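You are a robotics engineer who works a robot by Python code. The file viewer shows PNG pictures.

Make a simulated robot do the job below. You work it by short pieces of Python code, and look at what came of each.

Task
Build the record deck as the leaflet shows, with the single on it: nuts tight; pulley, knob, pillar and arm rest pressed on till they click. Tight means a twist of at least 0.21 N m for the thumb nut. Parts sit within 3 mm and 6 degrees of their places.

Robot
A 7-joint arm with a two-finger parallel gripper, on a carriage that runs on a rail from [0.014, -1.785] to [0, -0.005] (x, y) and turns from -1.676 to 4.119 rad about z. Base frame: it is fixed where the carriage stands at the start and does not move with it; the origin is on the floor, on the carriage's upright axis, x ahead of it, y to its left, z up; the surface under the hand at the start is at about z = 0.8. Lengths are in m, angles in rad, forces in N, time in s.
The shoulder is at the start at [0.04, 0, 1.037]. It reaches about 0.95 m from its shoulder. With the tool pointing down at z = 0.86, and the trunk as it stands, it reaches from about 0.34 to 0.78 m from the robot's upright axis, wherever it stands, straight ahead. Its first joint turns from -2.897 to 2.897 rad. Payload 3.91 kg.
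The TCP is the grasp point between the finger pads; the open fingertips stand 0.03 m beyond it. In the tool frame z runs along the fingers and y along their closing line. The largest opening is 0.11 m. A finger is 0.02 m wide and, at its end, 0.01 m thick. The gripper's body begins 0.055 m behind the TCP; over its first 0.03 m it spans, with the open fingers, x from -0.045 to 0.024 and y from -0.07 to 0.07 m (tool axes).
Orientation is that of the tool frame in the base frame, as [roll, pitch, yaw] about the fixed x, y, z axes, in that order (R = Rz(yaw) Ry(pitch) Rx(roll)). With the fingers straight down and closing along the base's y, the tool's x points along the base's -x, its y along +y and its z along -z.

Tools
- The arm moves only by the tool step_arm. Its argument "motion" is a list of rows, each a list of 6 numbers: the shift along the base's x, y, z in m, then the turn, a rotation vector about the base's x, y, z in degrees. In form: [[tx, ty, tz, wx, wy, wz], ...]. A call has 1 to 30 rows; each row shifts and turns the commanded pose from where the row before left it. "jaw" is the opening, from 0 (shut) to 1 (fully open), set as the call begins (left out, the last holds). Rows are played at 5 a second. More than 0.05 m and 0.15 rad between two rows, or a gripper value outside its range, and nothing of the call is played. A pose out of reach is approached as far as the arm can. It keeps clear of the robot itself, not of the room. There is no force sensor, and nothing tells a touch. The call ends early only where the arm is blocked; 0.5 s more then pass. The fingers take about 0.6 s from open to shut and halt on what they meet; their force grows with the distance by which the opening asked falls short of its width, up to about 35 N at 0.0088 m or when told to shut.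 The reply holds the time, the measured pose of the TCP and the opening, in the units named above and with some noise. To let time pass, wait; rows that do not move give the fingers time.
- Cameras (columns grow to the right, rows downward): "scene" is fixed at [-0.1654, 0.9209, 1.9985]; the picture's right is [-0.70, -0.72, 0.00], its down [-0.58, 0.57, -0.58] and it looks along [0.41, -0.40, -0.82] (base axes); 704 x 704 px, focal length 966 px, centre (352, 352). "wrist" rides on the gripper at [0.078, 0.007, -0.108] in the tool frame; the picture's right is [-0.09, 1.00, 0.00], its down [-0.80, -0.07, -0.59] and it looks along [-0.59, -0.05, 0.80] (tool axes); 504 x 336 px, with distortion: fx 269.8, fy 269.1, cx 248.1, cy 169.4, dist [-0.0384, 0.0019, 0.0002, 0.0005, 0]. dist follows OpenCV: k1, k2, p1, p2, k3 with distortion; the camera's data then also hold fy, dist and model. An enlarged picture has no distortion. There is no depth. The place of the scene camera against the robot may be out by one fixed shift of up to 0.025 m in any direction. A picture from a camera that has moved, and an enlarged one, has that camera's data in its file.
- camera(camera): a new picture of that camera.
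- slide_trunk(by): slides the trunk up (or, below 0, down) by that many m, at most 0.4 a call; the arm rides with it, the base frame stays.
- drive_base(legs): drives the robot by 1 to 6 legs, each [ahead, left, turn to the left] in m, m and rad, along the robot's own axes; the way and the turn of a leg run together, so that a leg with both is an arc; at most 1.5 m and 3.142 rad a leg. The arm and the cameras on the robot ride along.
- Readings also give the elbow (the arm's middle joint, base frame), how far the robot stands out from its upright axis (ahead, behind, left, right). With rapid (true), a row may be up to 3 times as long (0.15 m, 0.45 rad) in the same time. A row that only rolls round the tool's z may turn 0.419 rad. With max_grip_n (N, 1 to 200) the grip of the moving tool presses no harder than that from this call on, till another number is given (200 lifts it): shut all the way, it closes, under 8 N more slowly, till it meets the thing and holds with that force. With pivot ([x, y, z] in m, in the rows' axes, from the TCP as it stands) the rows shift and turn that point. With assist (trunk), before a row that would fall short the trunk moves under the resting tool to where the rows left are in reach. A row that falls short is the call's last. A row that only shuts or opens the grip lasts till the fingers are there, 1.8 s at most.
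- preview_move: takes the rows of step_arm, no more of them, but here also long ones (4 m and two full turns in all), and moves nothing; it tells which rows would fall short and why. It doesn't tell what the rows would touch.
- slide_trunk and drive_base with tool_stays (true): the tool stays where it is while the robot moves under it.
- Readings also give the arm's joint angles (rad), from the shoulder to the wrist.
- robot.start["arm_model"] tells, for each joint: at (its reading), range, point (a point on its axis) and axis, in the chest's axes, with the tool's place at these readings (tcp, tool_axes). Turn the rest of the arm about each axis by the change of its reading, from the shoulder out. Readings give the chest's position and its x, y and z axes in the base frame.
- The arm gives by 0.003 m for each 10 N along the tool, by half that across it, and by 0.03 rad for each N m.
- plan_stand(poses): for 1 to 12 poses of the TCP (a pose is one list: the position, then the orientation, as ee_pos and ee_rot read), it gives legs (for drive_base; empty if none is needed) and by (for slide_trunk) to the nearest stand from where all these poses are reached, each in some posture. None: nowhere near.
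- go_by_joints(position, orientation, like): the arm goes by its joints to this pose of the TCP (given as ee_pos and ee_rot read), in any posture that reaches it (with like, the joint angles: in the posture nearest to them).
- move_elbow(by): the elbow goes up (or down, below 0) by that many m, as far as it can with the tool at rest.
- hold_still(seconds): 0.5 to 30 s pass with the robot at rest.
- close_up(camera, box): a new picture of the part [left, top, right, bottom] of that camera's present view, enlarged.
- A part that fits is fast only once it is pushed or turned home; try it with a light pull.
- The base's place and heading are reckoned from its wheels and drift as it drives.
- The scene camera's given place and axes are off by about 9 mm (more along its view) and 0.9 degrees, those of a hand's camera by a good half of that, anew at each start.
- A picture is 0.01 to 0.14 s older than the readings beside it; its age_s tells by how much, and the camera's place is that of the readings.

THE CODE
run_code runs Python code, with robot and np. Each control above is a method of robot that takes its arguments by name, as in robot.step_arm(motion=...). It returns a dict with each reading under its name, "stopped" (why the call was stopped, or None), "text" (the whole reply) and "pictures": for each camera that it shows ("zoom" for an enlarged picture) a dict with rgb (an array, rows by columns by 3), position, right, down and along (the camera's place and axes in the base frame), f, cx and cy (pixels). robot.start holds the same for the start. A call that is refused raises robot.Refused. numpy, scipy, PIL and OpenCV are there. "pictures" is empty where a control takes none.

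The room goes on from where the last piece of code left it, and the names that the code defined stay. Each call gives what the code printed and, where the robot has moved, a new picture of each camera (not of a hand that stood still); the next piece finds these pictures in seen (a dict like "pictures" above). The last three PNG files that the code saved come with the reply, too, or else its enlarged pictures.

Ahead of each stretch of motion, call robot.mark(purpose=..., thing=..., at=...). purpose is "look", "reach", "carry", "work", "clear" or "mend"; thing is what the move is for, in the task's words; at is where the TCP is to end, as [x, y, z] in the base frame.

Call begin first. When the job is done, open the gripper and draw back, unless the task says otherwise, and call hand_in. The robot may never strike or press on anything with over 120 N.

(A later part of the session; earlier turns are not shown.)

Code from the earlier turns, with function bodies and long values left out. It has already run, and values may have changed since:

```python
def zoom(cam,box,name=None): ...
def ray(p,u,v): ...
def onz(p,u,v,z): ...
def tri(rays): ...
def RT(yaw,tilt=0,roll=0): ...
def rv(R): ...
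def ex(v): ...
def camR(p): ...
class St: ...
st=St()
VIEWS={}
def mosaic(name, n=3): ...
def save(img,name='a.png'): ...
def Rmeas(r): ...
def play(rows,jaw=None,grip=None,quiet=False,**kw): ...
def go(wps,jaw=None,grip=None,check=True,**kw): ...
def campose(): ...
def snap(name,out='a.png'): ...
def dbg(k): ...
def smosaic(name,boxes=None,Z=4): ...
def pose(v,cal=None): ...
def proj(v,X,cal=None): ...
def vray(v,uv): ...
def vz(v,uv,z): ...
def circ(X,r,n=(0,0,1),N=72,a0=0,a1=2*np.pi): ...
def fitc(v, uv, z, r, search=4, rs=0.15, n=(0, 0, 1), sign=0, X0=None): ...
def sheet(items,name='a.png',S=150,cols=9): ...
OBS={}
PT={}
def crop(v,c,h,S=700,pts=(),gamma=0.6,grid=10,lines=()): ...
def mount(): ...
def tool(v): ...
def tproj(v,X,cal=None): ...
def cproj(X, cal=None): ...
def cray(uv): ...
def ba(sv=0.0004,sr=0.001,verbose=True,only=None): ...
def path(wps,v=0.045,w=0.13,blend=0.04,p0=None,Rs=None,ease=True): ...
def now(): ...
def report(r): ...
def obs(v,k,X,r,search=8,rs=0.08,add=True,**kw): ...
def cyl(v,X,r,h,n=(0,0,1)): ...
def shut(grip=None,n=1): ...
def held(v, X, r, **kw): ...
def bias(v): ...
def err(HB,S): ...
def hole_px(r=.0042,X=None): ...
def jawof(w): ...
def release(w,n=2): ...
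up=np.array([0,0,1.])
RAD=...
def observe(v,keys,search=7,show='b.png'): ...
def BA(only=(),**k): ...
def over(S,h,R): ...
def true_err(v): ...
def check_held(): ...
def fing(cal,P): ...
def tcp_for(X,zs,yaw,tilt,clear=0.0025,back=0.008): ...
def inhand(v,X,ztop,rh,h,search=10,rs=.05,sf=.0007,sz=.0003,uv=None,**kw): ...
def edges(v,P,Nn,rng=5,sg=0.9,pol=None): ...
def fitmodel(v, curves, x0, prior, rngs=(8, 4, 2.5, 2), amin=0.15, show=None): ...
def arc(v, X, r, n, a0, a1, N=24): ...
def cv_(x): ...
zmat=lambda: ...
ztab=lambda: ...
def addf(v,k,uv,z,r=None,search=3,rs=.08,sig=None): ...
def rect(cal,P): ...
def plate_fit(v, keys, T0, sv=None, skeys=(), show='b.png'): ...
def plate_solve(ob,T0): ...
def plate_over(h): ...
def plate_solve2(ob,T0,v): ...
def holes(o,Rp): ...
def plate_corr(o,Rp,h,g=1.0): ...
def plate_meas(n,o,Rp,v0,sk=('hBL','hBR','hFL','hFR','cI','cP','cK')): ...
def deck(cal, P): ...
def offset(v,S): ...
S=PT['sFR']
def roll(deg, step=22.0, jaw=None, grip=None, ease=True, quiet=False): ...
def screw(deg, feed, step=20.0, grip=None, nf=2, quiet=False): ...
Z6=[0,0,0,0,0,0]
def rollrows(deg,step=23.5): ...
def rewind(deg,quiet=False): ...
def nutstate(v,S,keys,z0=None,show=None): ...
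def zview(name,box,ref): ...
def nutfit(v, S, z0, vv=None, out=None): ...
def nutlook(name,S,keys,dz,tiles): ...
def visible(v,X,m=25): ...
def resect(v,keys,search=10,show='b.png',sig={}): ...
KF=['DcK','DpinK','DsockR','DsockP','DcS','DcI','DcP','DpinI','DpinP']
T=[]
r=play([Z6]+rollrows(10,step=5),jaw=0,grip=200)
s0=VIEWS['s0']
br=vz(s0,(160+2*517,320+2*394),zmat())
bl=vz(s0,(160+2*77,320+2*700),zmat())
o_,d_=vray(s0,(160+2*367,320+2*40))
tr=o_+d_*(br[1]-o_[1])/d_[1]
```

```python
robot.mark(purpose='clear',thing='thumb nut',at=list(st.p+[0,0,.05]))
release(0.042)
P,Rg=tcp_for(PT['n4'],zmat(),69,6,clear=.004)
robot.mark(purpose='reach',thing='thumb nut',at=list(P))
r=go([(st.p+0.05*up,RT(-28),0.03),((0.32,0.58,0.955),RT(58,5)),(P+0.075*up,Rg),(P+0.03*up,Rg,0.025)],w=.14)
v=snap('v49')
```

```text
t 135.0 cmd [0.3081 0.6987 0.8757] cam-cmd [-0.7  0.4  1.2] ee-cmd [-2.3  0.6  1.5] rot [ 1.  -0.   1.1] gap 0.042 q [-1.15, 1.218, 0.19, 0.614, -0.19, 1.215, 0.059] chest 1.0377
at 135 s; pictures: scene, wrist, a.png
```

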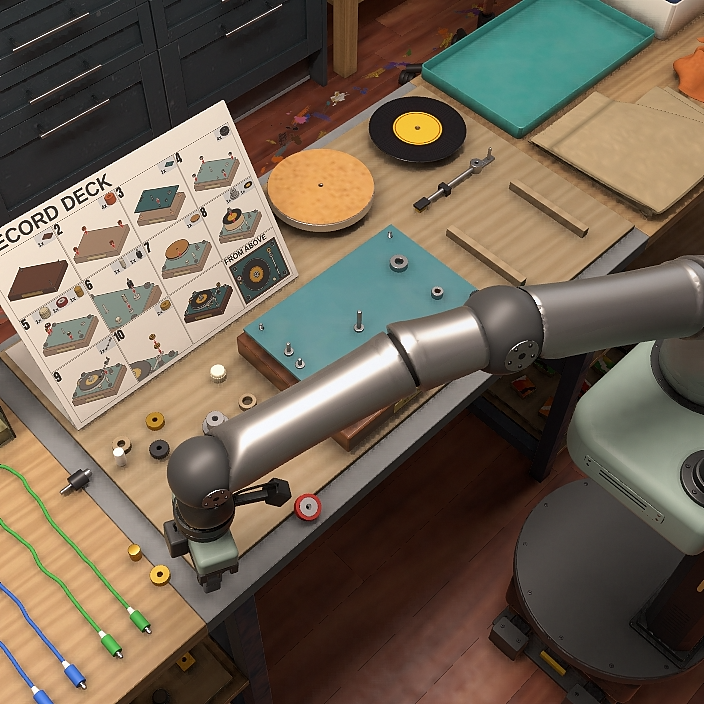

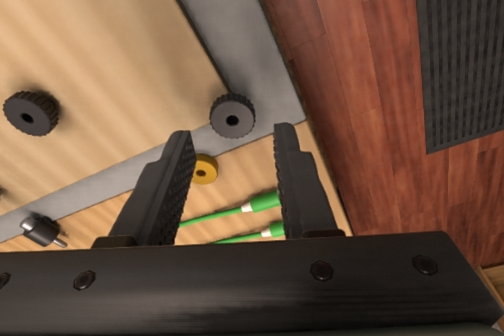

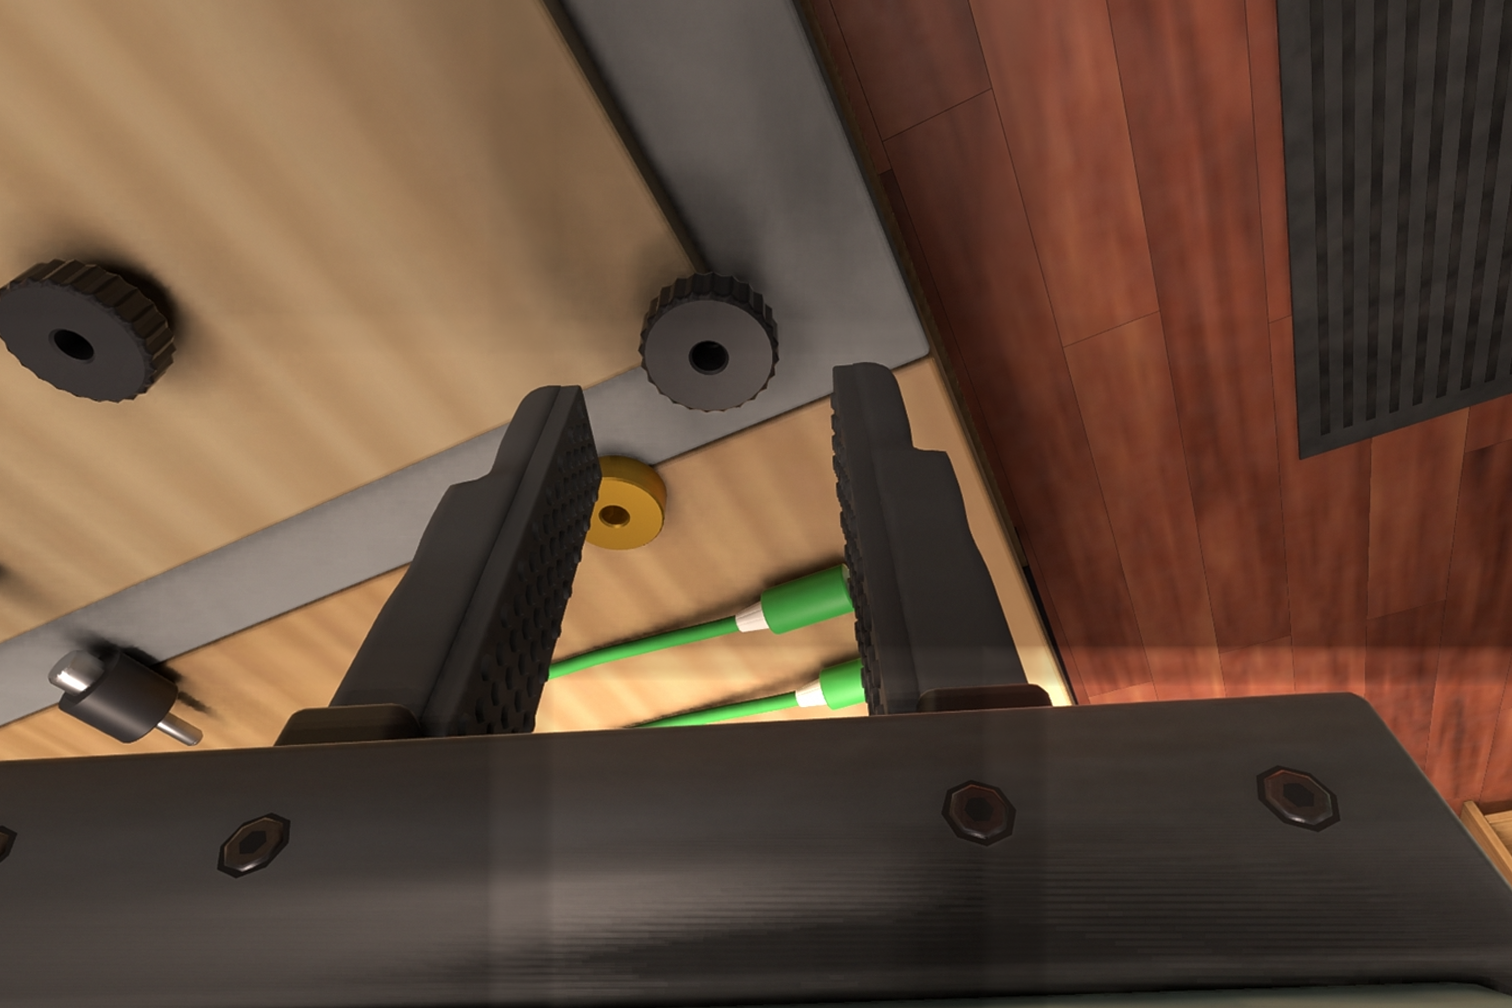

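```python
RAD['n1']=.0034
it=observe(v,['n4','n3','cw2'],search=10,show=None)
for k in('n4','n3','cw2'): OBS[('v49',k)]['sig']=1.2
BA(['n4','n3']); p,R=tool(v); e=p-st.p; print(e*1e3)
P,Rg=tcp_for(PT['n4'],zmat(),69,6,clear=.004)
r=go([(P-0.5*e,Rg)],v=0.012)
r=shut(16)
v=snap('v50')
it+=resect(v,['n3','cw2','pulley'],show=None,sig=dict(n3=1.5,cw2=1.5))
it.append(inhand(v,PT['n4'],zmat()+.015,.0125,.015,rs=.02)); sheet(it,'b.png')
```

```text
cost 42.57792014954913 n 286
w [ 8.0552 -3.1029 11.2753  5.1885  0.4297 -5.3269] sd [0.1919 0.5748 0.6449 1.0302 0.8214 0.7295]
s [ -1.6868   4.7386   3.6439  13.5322   7.2886 -12.2876]
v2 bad [('sBL', 2.3)]
n3 [0.4188 0.6444 0.8281] sd [0.3 0.4 0.9] r [3.34 3.44 3.24 3.34 3.31 3.6  3.29]
n4 [0.3088 0.7005 0.8285] sd [0.3 0.5 0.9] r [3.25 3.9  3.3  3.24 3.39]
[-1.1138  0.7089  1.0583]
t 136.3 cmd [0.3087 0.6982 0.8452] cam-cmd [-0.7  0.9 -1.3] ee-cmd [-1.2  0.8 -1.2] rot [1.1 1.6 2.3] gap 0.042 q [-1.147, 1.248, 0.187, 0.642, -0.192, 1.155, 0.059] chest 1.0377
t 137.6 cmd [0.3087 0.6982 0.8452] cam-cmd [-0.8  0.9 -1.5] ee-cmd [-1.2  0.8 -1.4] rot [1.1 1.6 2.4] gap 0.0271 q [-1.147, 1.248, 0.187, 0.642, -0.192, 1.155, 0.059] chest 1.0377
no landmarks
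held [709.7254 464.6895] r 12.51 moved mm [-0.1  0.8  0.2] H [-0.0007  0.      0.0152] n [-0.105   0.0019 -0.9945]
at 138 s; pictures: scene, wrist, a.png, b.png
```

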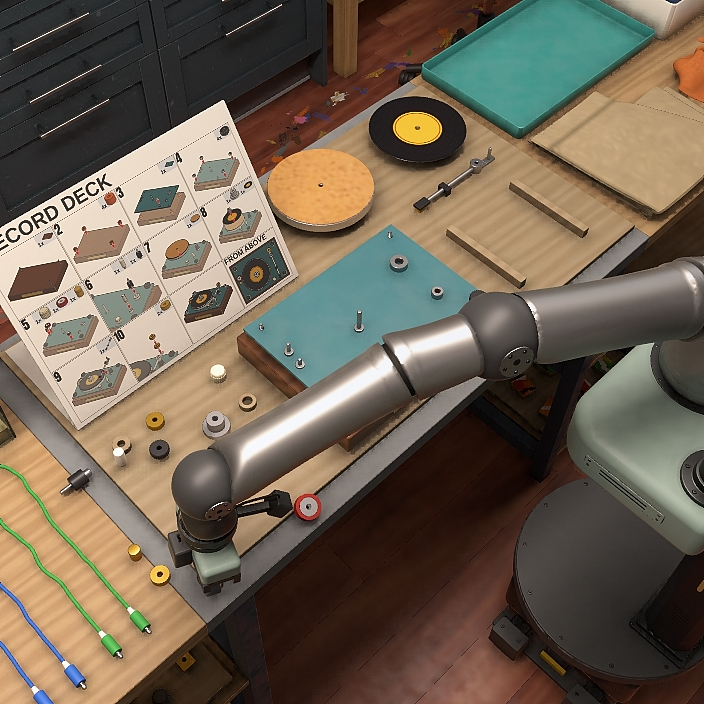

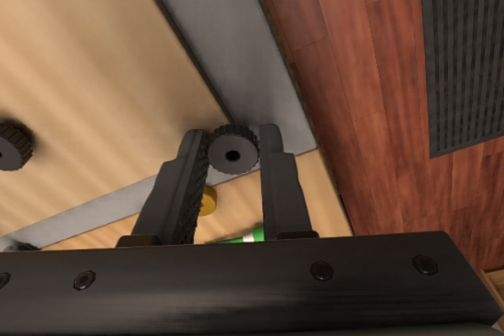

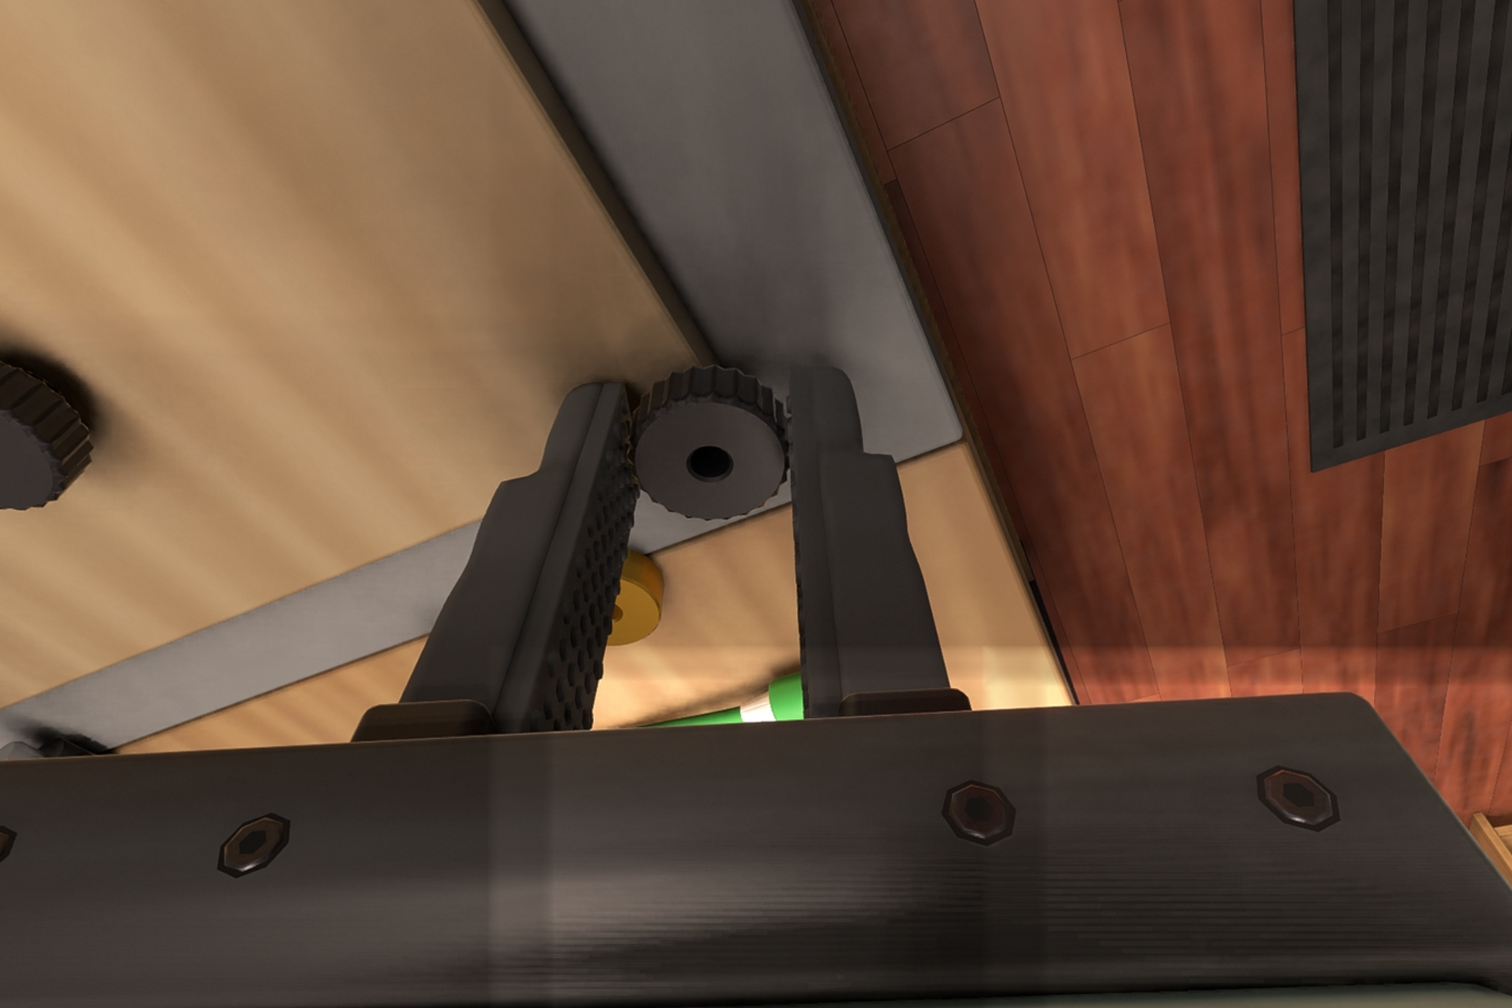

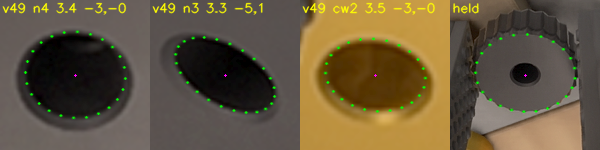

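```python
def scaleH(k):
    o=cray([0,0])[0]; d=(st.H-o)*(k-1); st.H=st.H+d; st.HB=st.HB+d; print('H',st.H)
scaleH(1+.5*(12.56/12.51-1))
S=PT['sBR']; Rt=RT(165,6)
robot.mark(purpose='carry',thing='thumb nut',at=list(over(S,-.006,Rt)))
r=go([(st.p+0.07*up,RT(72,6),0.03),((0.37,0.56,0.965),RT(95,6)),(over(S,.04,Rt)+[-.005,.015,0],Rt),(over(S,.012,Rt),Rt,0.02)],w=.14)
v=snap('v51')
KD=['DcK','DpinK','DsockR','DsockP','DcS','DcI','DcP','DpinI','DpinP']
it=resect(v,KD); e=true_err(v)
```

```text
H [-0.0008 -0.      0.0155]
t 141.9 cmd [0.5307 0.1517 0.9338] cam-cmd [ 0.3 -2.2  1.7] ee-cmd [ 0.9 -1.6  1.4] rot [1.6 1.6 0.2] gap 0.0271 q [0.145, 0.621, 0.576, 1.716, -0.312, 0.997, -2.34] chest 1.0375
no landmarks
true-cmd mm [ 0.21 -2.13  1.66]
at 142 s; pictures: scene, wrist, a.png
```

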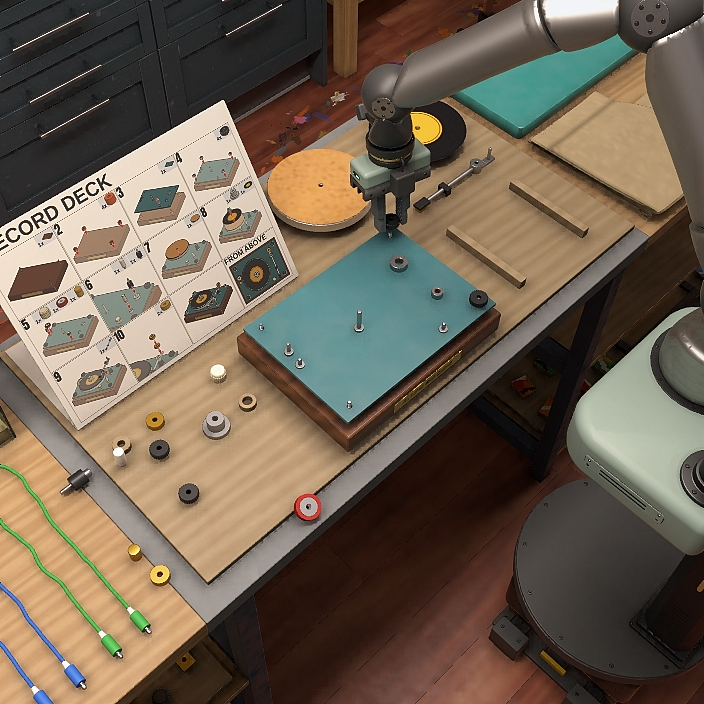

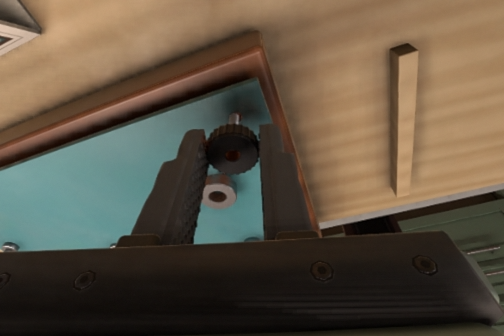

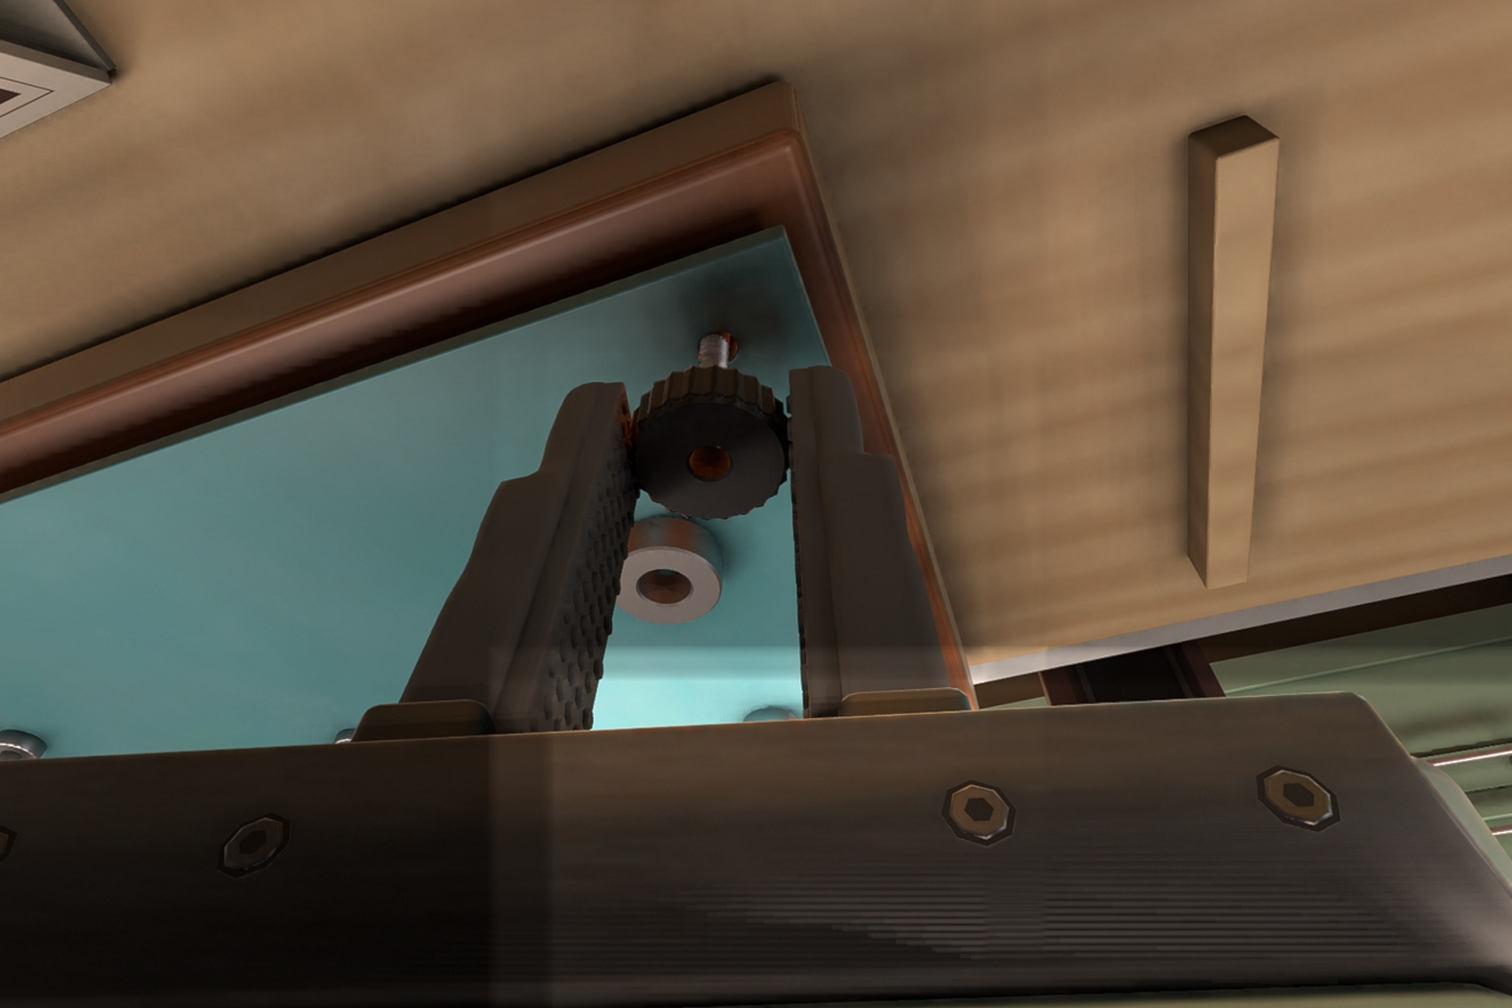

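```python
_vis=visible
def resect2(v,keys,**k):
    global visible
    visible=lambda *a,**b:True
    try: return resect(v,keys,**k)
    finally: visible=_vis
it=resect2(v,['DsockP']); e=true_err(v); offset(v,S)
t0=crop(v,proj(v,S)-[0,15],50,S=400,lines=cyl(v,S-[0,0,.001],.003,.009),gamma=.5,grid=0)
r=go([(over(S,.0015,Rt)-0.8*e,Rt)],v=.005)
v=snap('v52',None); it=resect2(v,['DsockP']); d=offset(v,S)
z=smosaic('sz',[(300,150)]); p,R=tool(v)
save(np.hstack([t0,crop(v,(710,440),150,S=400,gamma=.5,grid=0),crop(z,proj(z,S),70,S=400,gamma=.5,grid=0,lines=cyl(z,p+R@st.H,.0137,.0095)+cyl(z,S,.003,.01))]),'a.png')
```

```text
resect ['DsockP'] [ 1.01  0.34 -0.32  0.08 -0.41 -0.29] res [-0.2 -0.2]
true-cmd mm [ 1.28 -1.75  1.3 ]
part - target mm [ 1.28 -1.75 13.3 ]
t 143.2 cmd [0.5297 0.1531 0.9222] cam-cmd [ 1.1 -1.3  1.7] ee-cmd [ 1.4 -0.4  1.7] rot [ 0.5 -0.6 -0.2] gap 0.0271 q [0.138, 0.639, 0.569, 1.724, -0.323, 0.972, -2.332] chest 1.0375
resect ['DsockP'] [ 0.34 -0.19 -1.26 -0.21 -0.38  0.01] res [ 0.  -0.3]
part - target mm [ 0.49 -0.14  0.84]
at 143 s; pictures: scene, wrist, b.png, a.png
```

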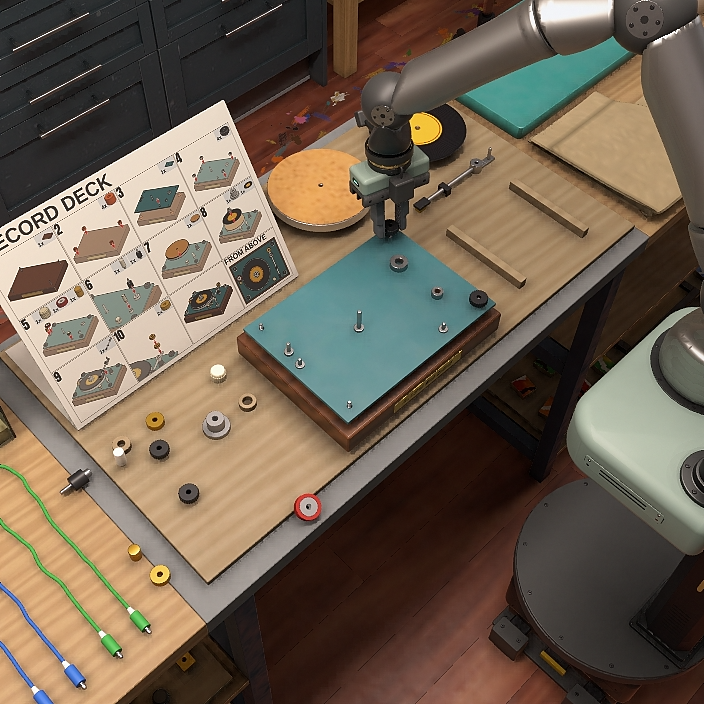

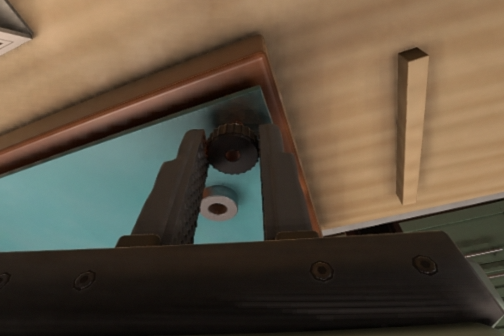

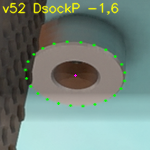

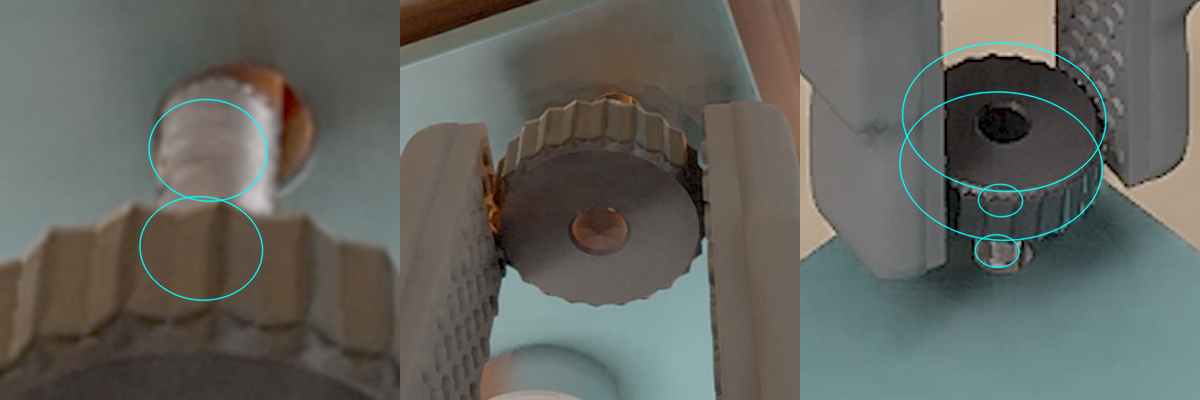

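```python
robot.mark(purpose='work',thing='thumb nut',at=list(over(S,-.010,RT(30))))
r=go([(st.p+[-.0002,0,-.0075],Rt)],v=.0025)
v=snap('v53',None); it=resect2(v,['DsockP']); d=offset(v,S)
p,R=tool(v); f=fitc(v,None,None,.0125,X0=p+R@st.H,n=R@st.n,search=8,rs=.02); print(f['uv']-st.huv)
z=smosaic('sz',[(300,150)])
save(np.hstack([crop(v,(710,440),150,S=400,gamma=.5,grid=0),crop(z,proj(z,S),70,S=400,gamma=.5,grid=0,lines=cyl(z,S+.009*up,.0137,.0095))]),'a.png')
```

```text
t 144.4 cmd [0.5295 0.1531 0.9147] cam-cmd [ 1.1 -2.1  1.8] ee-cmd [ 1.3 -1.3  1.3] rot [-1.2 -2.7  1. ] gap 0.0271 q [0.133, 0.648, 0.564, 1.731, -0.333, 0.955, -2.321] chest 1.0376
resect ['DsockP'] [ 0.55  0.18 -0.44 -0.02 -0.39 -0.2 ] res [-0.2 -0.2]
part - target mm [ 0.55 -0.57 -5.77]
[-0.8498 -2.5548]
at 144 s; pictures: scene, wrist, b.png, a.png
```

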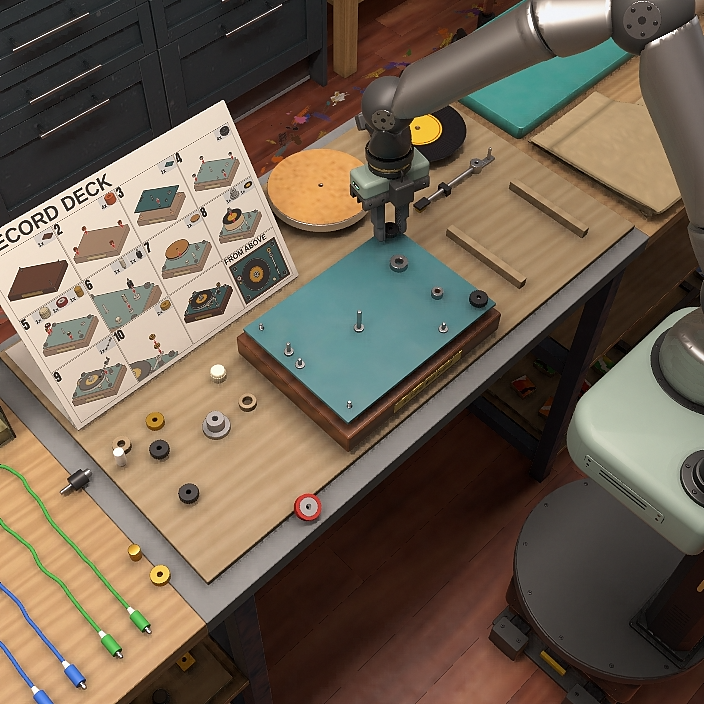

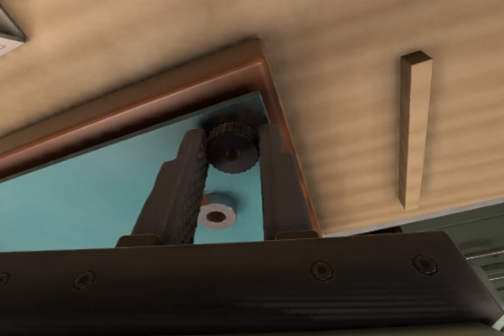

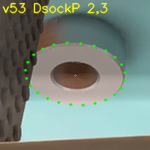

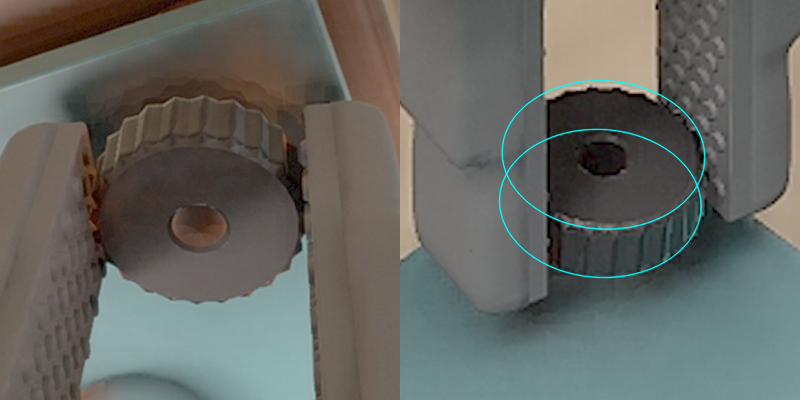

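```python
def yaw_now():
    y=st.R[:,1]; return np.degrees(np.arctan2(-y[0],y[1]))
def cone(deg,feed,S,fade=.5):
    c0=st.p+st.R@st.HB; c1=c0+np.r_[(S-c0)[:2]*fade,-feed]; n=int(np.ceil(deg/8.3+.9)); w=np.ones(n); w[0]=.6; w[-1]=.5; a=np.cumsum(w)/w.sum()
    rows=[]; pp,Rp=st.p,st.R
    for t in a:
        R=ex([0,0,-np.radians(deg)*t])@st.R; p=c0+(c1-c0)*t-R@st.HB
        rows.append([float(x) for x in np.r_[p-pp,np.degrees(rv(R@Rp.T))]]); pp,Rp=p,R
    t=robot.preview_move(motion=rows)['text']; assert 'every row' in t,t
    return play(rows)
def upright_rewind(S,z,yaw_to,yaw_from,tilt):
    # open, straighten the tool while it starts to turn back, then roll
    n=max(2,int(np.ceil(tilt/5.5))); rows=[Z6]; pp,Rp=st.p,st.R
    P1=np.array([S[0],S[1],z]); tip0=st.p+st.R[:,2]*.022; tip1=P1-.022*up
    for i in range(1,n+1):
        R=RT(yaw_from+6*i,tilt*(1-i/n)); p=tip0+(tip1-tip0)*i/n-.022*R[:,2]
        rows.append([float(x) for x in np.r_[p-pp,np.degrees(rv(R@Rp.T))]]); pp,Rp=p,R
    deg=yaw_to-yaw_from-6*n; m=int(np.ceil(deg/23.5+.5)); w=np.ones(m); w[-1]=.5
    rows+=[[0,0,0,0,0,float(deg*a/w.sum())] for a in w]
    t=robot.preview_move(motion=rows)['text']; assert 'every row' in t,t
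    return play(rows,jaw=jawof(.037))
T=[]
r=cone(150,.001,S)
r=upright_rewind(S,S[2]+.0243,188,15,6)
KS=['DsockP','DsockR','DcS','DcK']
nutlook('v54',S,KS,-.0065,T)
save(np.hstack(T),'a.png')
```

```text
t 148.5 cmd [0.5254 0.1525 0.9137] cam-cmd [ 0.3 -0.3  1.8] ee-cmd [ 1.1 -0.4  1.5] rot [-0.2 -5.7  7.5] gap 0.0266 q [-0.382, 0.49, -0.094, 1.895, 0.065, 0.649, -0.016] chest 1.0375
t 151.4 cmd [0.5284 0.1524 0.9158] cam-cmd [-0.4 -0.5 -0.8] ee-cmd [-2.3  0.7  0.4] rot [ 0.5 -0.2  7.8] gap 0.0365 q [0.162, 0.618, 0.618, 1.806, -0.456, 0.864, -2.618] chest 1.0374
resect ['DcS'] [ 0.17  0.64  0.4   0.47  0.15 -0.42] res [-0.2  0. ]
v54 bottom vs tip -5.86 side -0.03 phase 1.5 yaw err mrad 7.4 hand-cmd z -0.4
at 151 s; pictures: scene, wrist, a.png
```

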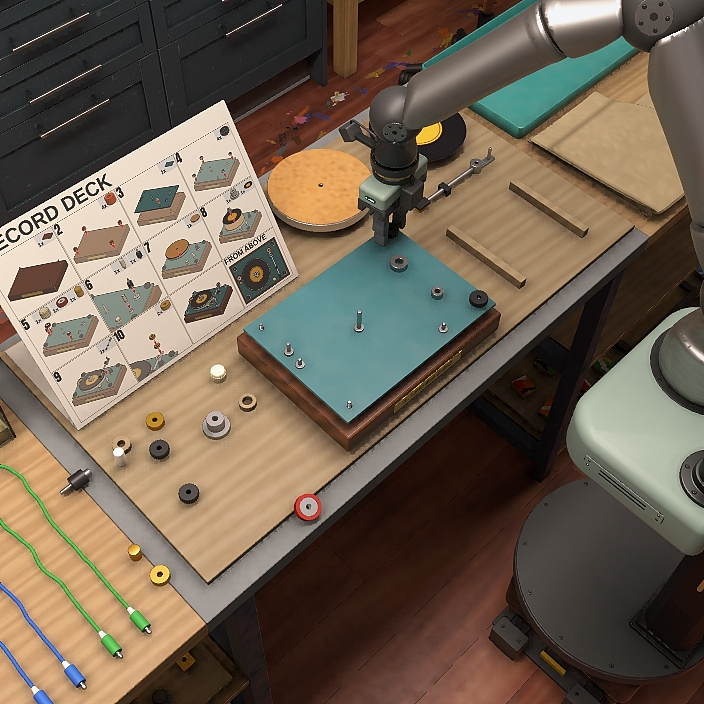

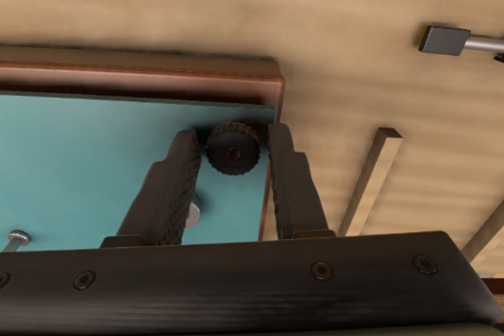

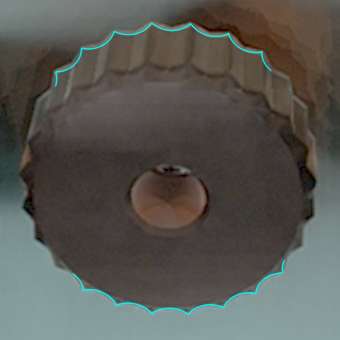

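```python
T=[]; tot=150
def stroke(deg,feed=.001,grip=16):
    z=st.R[:,2]; rest=deg-8; n=int(np.ceil(rest/22.5+.5)); w=np.ones(n); w[-1]=.5
    rows=[Z6,[0,0,-feed]+[float(x) for x in z*8.]]+[[0,0,0]+[float(x) for x in z*rest*a/w.sum()] for a in w]
    t=robot.preview_move(motion=rows)['text']; assert 'every row' in t,t
    shut_r=play([Z6],jaw=0,grip=grip,quiet=True); assert .0255<shut_r['finger_gap']<.0285,shut_r['finger_gap']
    return play(rows[1:])
for i in range(3):
    r=stroke(335); tot+=335
    r=rewind(335 if i<2 else 335)
    nutlook('v55%d'%i,S,KS,-.006-tot/360e3,T)
save(np.hstack(T),'a.png'); print(tot)
```

```text
t 156.3 cmd [0.5284 0.1524 0.9148] cam-cmd [-2.1 -1.3  1.3] ee-cmd [-1.   0.1  0.4] rot [-2.4  0.9  2. ] gap 0.0267 q [-0.88, 0.675, -0.778, 1.81, 0.59, 0.908, 2.395] chest 1.0379
t 160.4 cmd [0.5284 0.1524 0.9148] cam-cmd [-1.3 -0.2  0.5] ee-cmd [-2.   0.2 -0.8] rot [ 3.3 -1.3  6.1] gap 0.0366 q [0.162, 0.616, 0.616, 1.812, -0.457, 0.857, -2.616] chest 1.0362
resect ['DcS'] [ 0.07 -0.02 -0.12 -0.08 -0.12 -0.04] res [ 0.  -0.1]
v550 bottom vs tip -6.81 side -0.35 phase 11.2 yaw err mrad 6.0 hand-cmd z 0.4
t 165.2 cmd [0.5284 0.1524 0.9138] cam-cmd [-1.   0.1 -0. ] ee-cmd [-1.9 -1.1  0.4] rot [-4.1  1.9 -5.4] gap 0.0265 q [-0.881, 0.679, -0.78, 1.808, 0.592, 0.906, 2.403] chest 1.0365
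t 169.2 cmd [0.5284 0.1524 0.9138] cam-cmd [-0.4 -0.7  1.3] ee-cmd [-0.8 -0.2  0.4] rot [-5.8  1.4  1.9] gap 0.0367 q [0.145, 0.618, 0.597, 1.805, -0.449, 0.862, -2.618] chest 1.036
resect ['DcS'] [ 1.17  0.14 -0.61 -0.21 -0.56 -0.4 ] res [-0.1 -0.3]
v551 bottom vs tip -7.86 side -0.48 phase 7.6 yaw err mrad 1.5 hand-cmd z 0.7
t 174.3 cmd [0.5284 0.1524 0.9128] cam-cmd [ 0.4 -1.8  0.2] ee-cmd [-0.4  0.9 -0.8] rot [ 0.5  2.8 -4.5] gap 0.0271 q [-0.888, 0.686, -0.792, 1.806, 0.609, 0.913, 2.388] chest 1.0359
t 178.4 cmd [0.5284 0.1524 0.9128] cam-cmd [-1.  -0.9 -0. ] ee-cmd [-0.4  0.7 -0.7] rot [1.8 5.  3.4] gap 0.037 q [0.161, 0.623, 0.613, 1.805, -0.454, 0.862, -2.62] chest 1.0369
resect ['DcS'] [ 0.68  0.66 -0.03  0.2  -0.24 -0.66] res [-0.2 -0.2]
v552 bottom vs tip -8.33 side 0.03 phase 2.1 yaw err mrad 2.7 hand-cmd z -0.1
1155
at 178 s; pictures: scene, wrist, a.png
```

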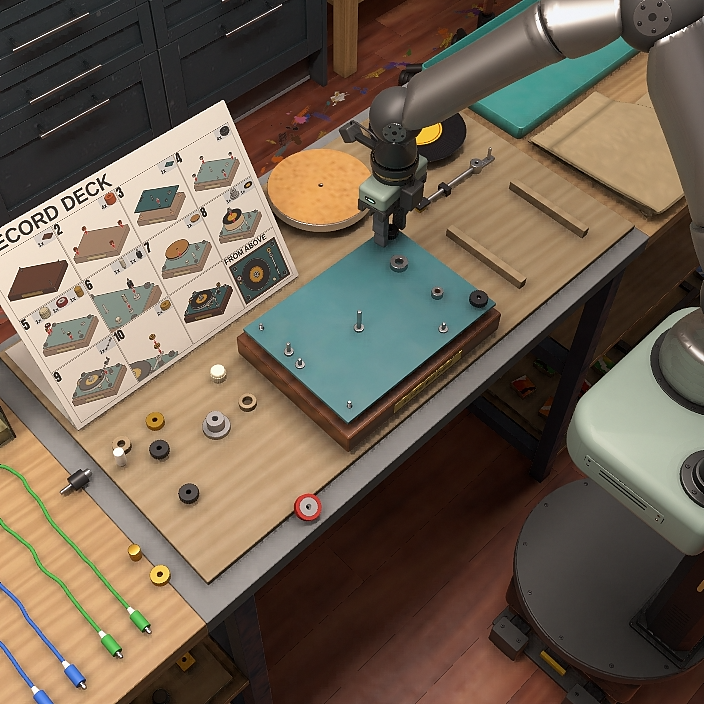

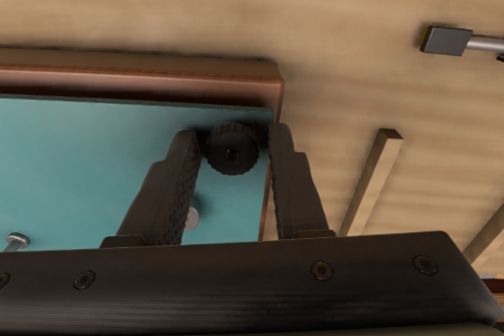

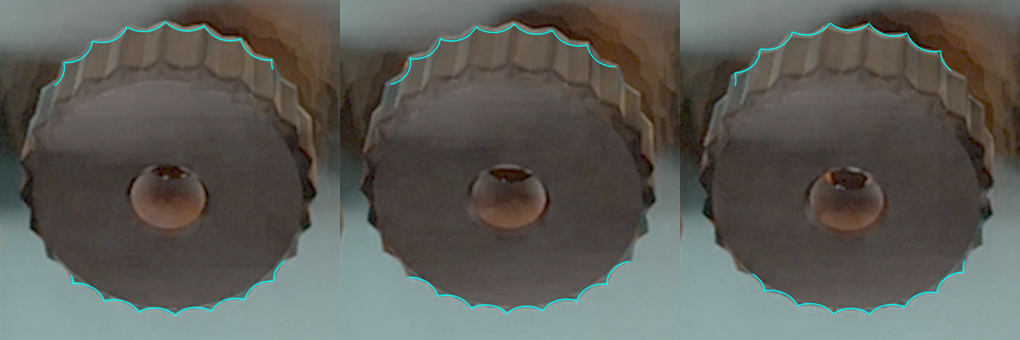

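```python
T=[]
r=stroke(307); tot+=307
d,ph=nutlook('v56',S,KS+['DcI','DcP'],-.0099,T)
save(np.hstack(T),'a.png'); print(tot)
```

```text
t 183.1 cmd [0.5284 0.1524 0.9118] cam-cmd [-0.6 -1.2  1.5] ee-cmd [-0.3  1.1  0.2] rot [-0.3  5.6 -1.2] gap 0.0264 q [-0.812, 0.648, -0.681, 1.805, 0.518, 0.88, 1.965] chest 1.0373
resect ['DsockP', 'DsockR'] [ 2.78  1.82 -0.12  0.19 -0.06 -0.17] res [ 0.1 -0.3 -0.1  0.1]
v56 bottom vs tip -9.87 side -1.43 phase 14.3 yaw err mrad -1.3 hand-cmd z 1.3
1462
at 183 s; pictures: scene, wrist, a.png
```

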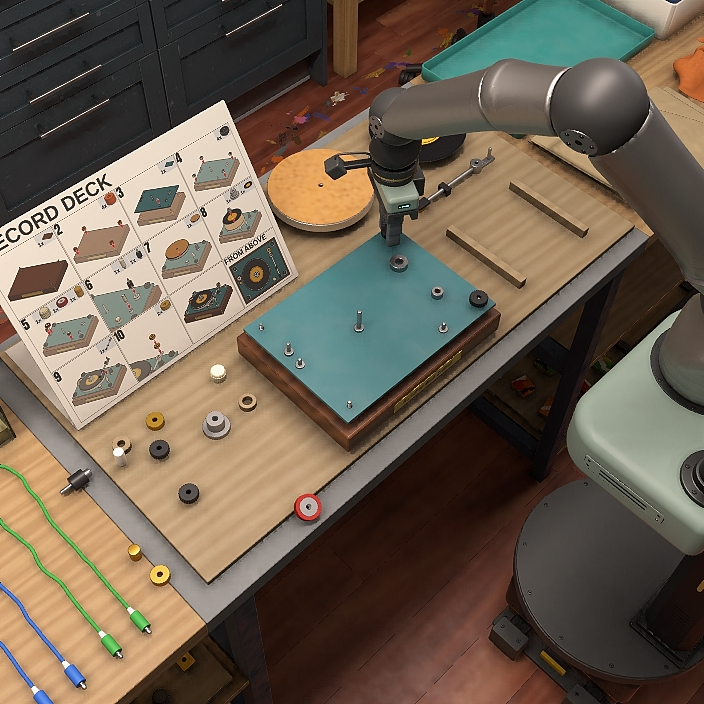

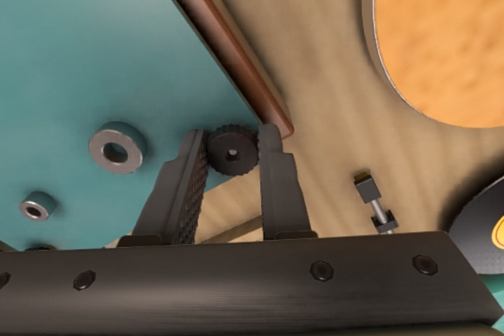

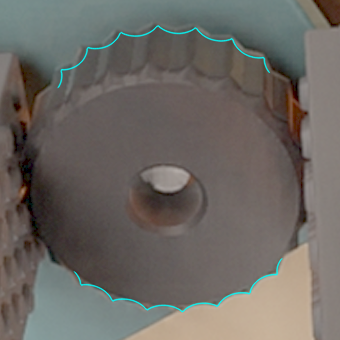

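```python
def deckcheck(name,keys,show='b.png'):
    s=smosaic(name,[(x,y) for y in(180,320) for x in(220,370)]); it=[]
    for k in keys:
        f=fitc(s,None,None,RAD[k],X0=PT[k],search=8,rs=.04); Y=vz(s,f['uv'],PT[k][2]); print(k,np.round((Y-PT[k])[:2]*1e3,2),end='; '); it.append((k,f))
    print(); 
    if show: sheet(it,show,cols=10)
    return s,it
s,it=deckcheck('sc',['DsockR','DsockP','DcK','DcI','DcP','DcS','sFL','sBL','knob','ringP'])
```

```text
DsockR [0.14 0.52]; DsockP [0.06 0.07]; DcK [-0.23  0.25]; DcI [0.02 0.08]; DcP [0.05 0.02]; DcS [-0.07  0.09]; sFL [0.01 0.07]; sBL [0.01 0.05]; knob [-0.33 -0.5 ]; ringP [-0.04  0.07];
at 183 s; pictures: b.png
```

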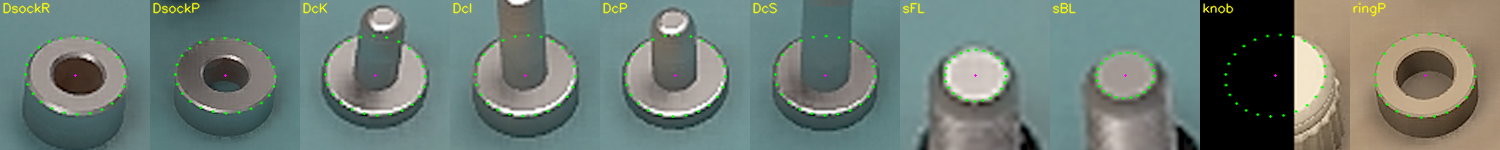

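```python
def tighten(S,name,keys,ph0,maxsteps=4,first=12):
    T=[]; acc=0
    for i in range(maxsteps):
        a=first if i==0 else 9
        r=play(([Z6] if i==0 else [])+rollrows(a,step=6),jaw=0 if i==0 else None,grip=200 if i==0 else None,quiet=True); report(r); acc+=a
        lag=(rv(Rmeas(r)@st.R.T)[2]+rv(st.mR@st.R.T)[2])/2*1e3
        d,ph=nutlook(name+str(i),S,keys,-.0099,T); print('turned',acc,'lag mrad %.1f'%lag,'slip',round((ph-ph0)%15,1)); ph0=ph
        if lag>11: break
    save(np.hstack(T),'a.png'); return lag
lag=tighten(S,'v57',[],ph,maxsteps=3)
```

```text
t 184.3 cmd [0.5284 0.1524 0.9118] cam-cmd [ 1.6 -1.4 -0.7] ee-cmd [-0.2  1.   0.2] rot [3.5 1.1 7.1] gap 0.0262 q [-0.841, 0.661, -0.724, 1.806, 0.557, 0.89, 2.136] chest 1.0373
no landmarks
v570 bottom vs tip -9.93 side -2.23 phase 14.4 yaw err mrad 7.1 hand-cmd z -0.7
turned 12 lag mrad 7.4 slip 0.1
t 185.1 cmd [0.5284 0.1524 0.9118] cam-cmd [ 0.1 -0.5  0.5] ee-cmd [-0.3  0.8  0.2] rot [ 0.2  1.  13.1] gap 0.0262 q [-0.866, 0.675, -0.759, 1.805, 0.583, 0.902, 2.271] chest 1.0372
no landmarks
v571 bottom vs tip -8.58 side -0.59 phase 0.6 yaw err mrad 13.1 hand-cmd z 0.5
turned 21 lag mrad 13.0 slip 1.2
at 185 s; pictures: scene, wrist, a.png
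```

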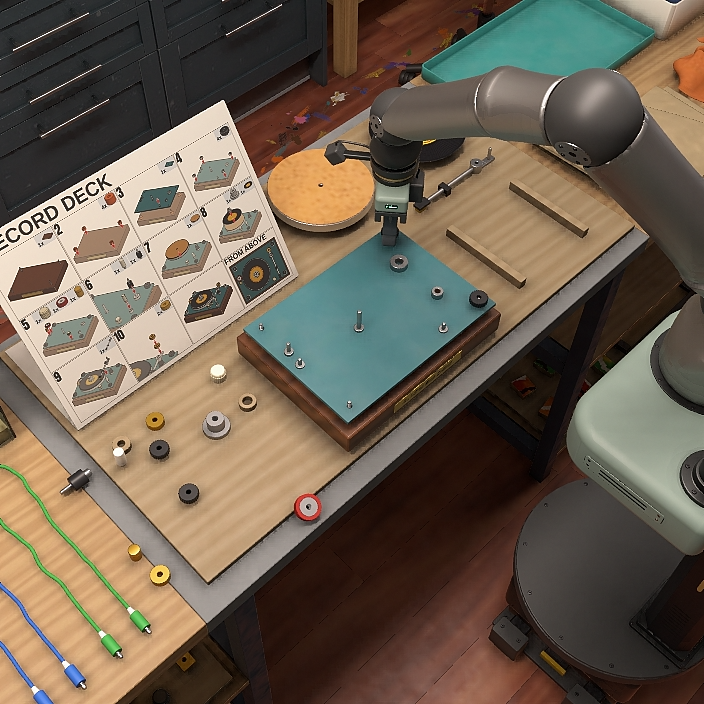

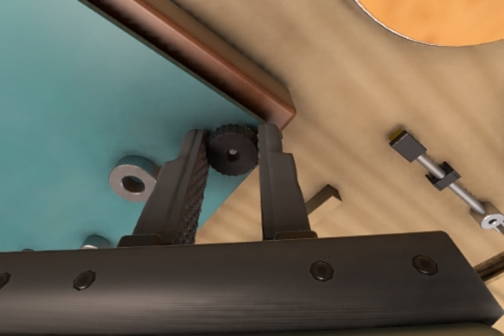

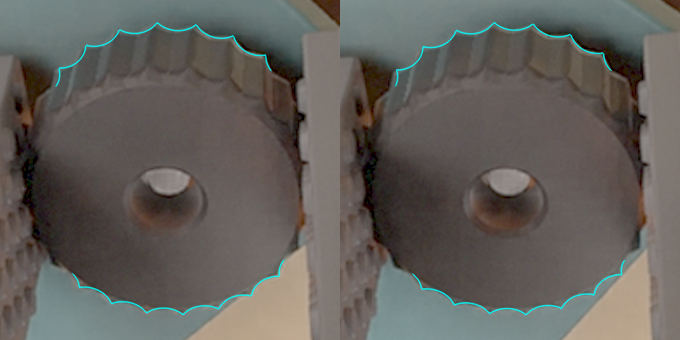

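```python
robot.mark(purpose='clear',thing='thumb nut',at=list(st.p+[0,0,.05]))
release(0.042)
P,Rg=tcp_for(PT['n3'],zmat(),56,5,clear=.004)
robot.mark(purpose='reach',thing='thumb nut',at=list(P))
y0=yaw_now(); print(y0)
r=go([(st.p+0.05*up,RT(y0+18),0.03),((0.47,0.36,0.975),RT(-45,2)),((0.425,0.60,0.955),RT(35,4)),(P+0.07*up,RT(52,5)),(P+0.03*up,Rg,0.025)],w=.145)
v=snap('v58',None)
it=observe(v,['n3','n2','clamp','rest'],search=10)
for k in('n2','n3','clamp','rest'): OBS[('v58',k)]['sig']=1.2
BA(['n3']); p,R=tool(v); e=p-st.p; print(e*1e3)
```

```text
-139.99999999999855
Traceback (most recent call last):
  File "code83", line 7, in <module>
    r=go([(st.p+0.05*up,RT(y0+18),0.03),((0.47,0.36,0.975),RT(-45,2)),((0.425,0.60,0.955),RT(35,4)),(P+0.07*up,RT(52,5)),(P+0.03*up,Rg,0.025)],w=.145)
  File "code10", line 81, in go
    return play(rows,jaw,grip)
  File "code10", line 66, in play
    r=robot.step_arm(motion=ch,**k)
Refused: row 3 steps farther than a row can; nothing moved
at 186 s; pictures: scene, wrist
```

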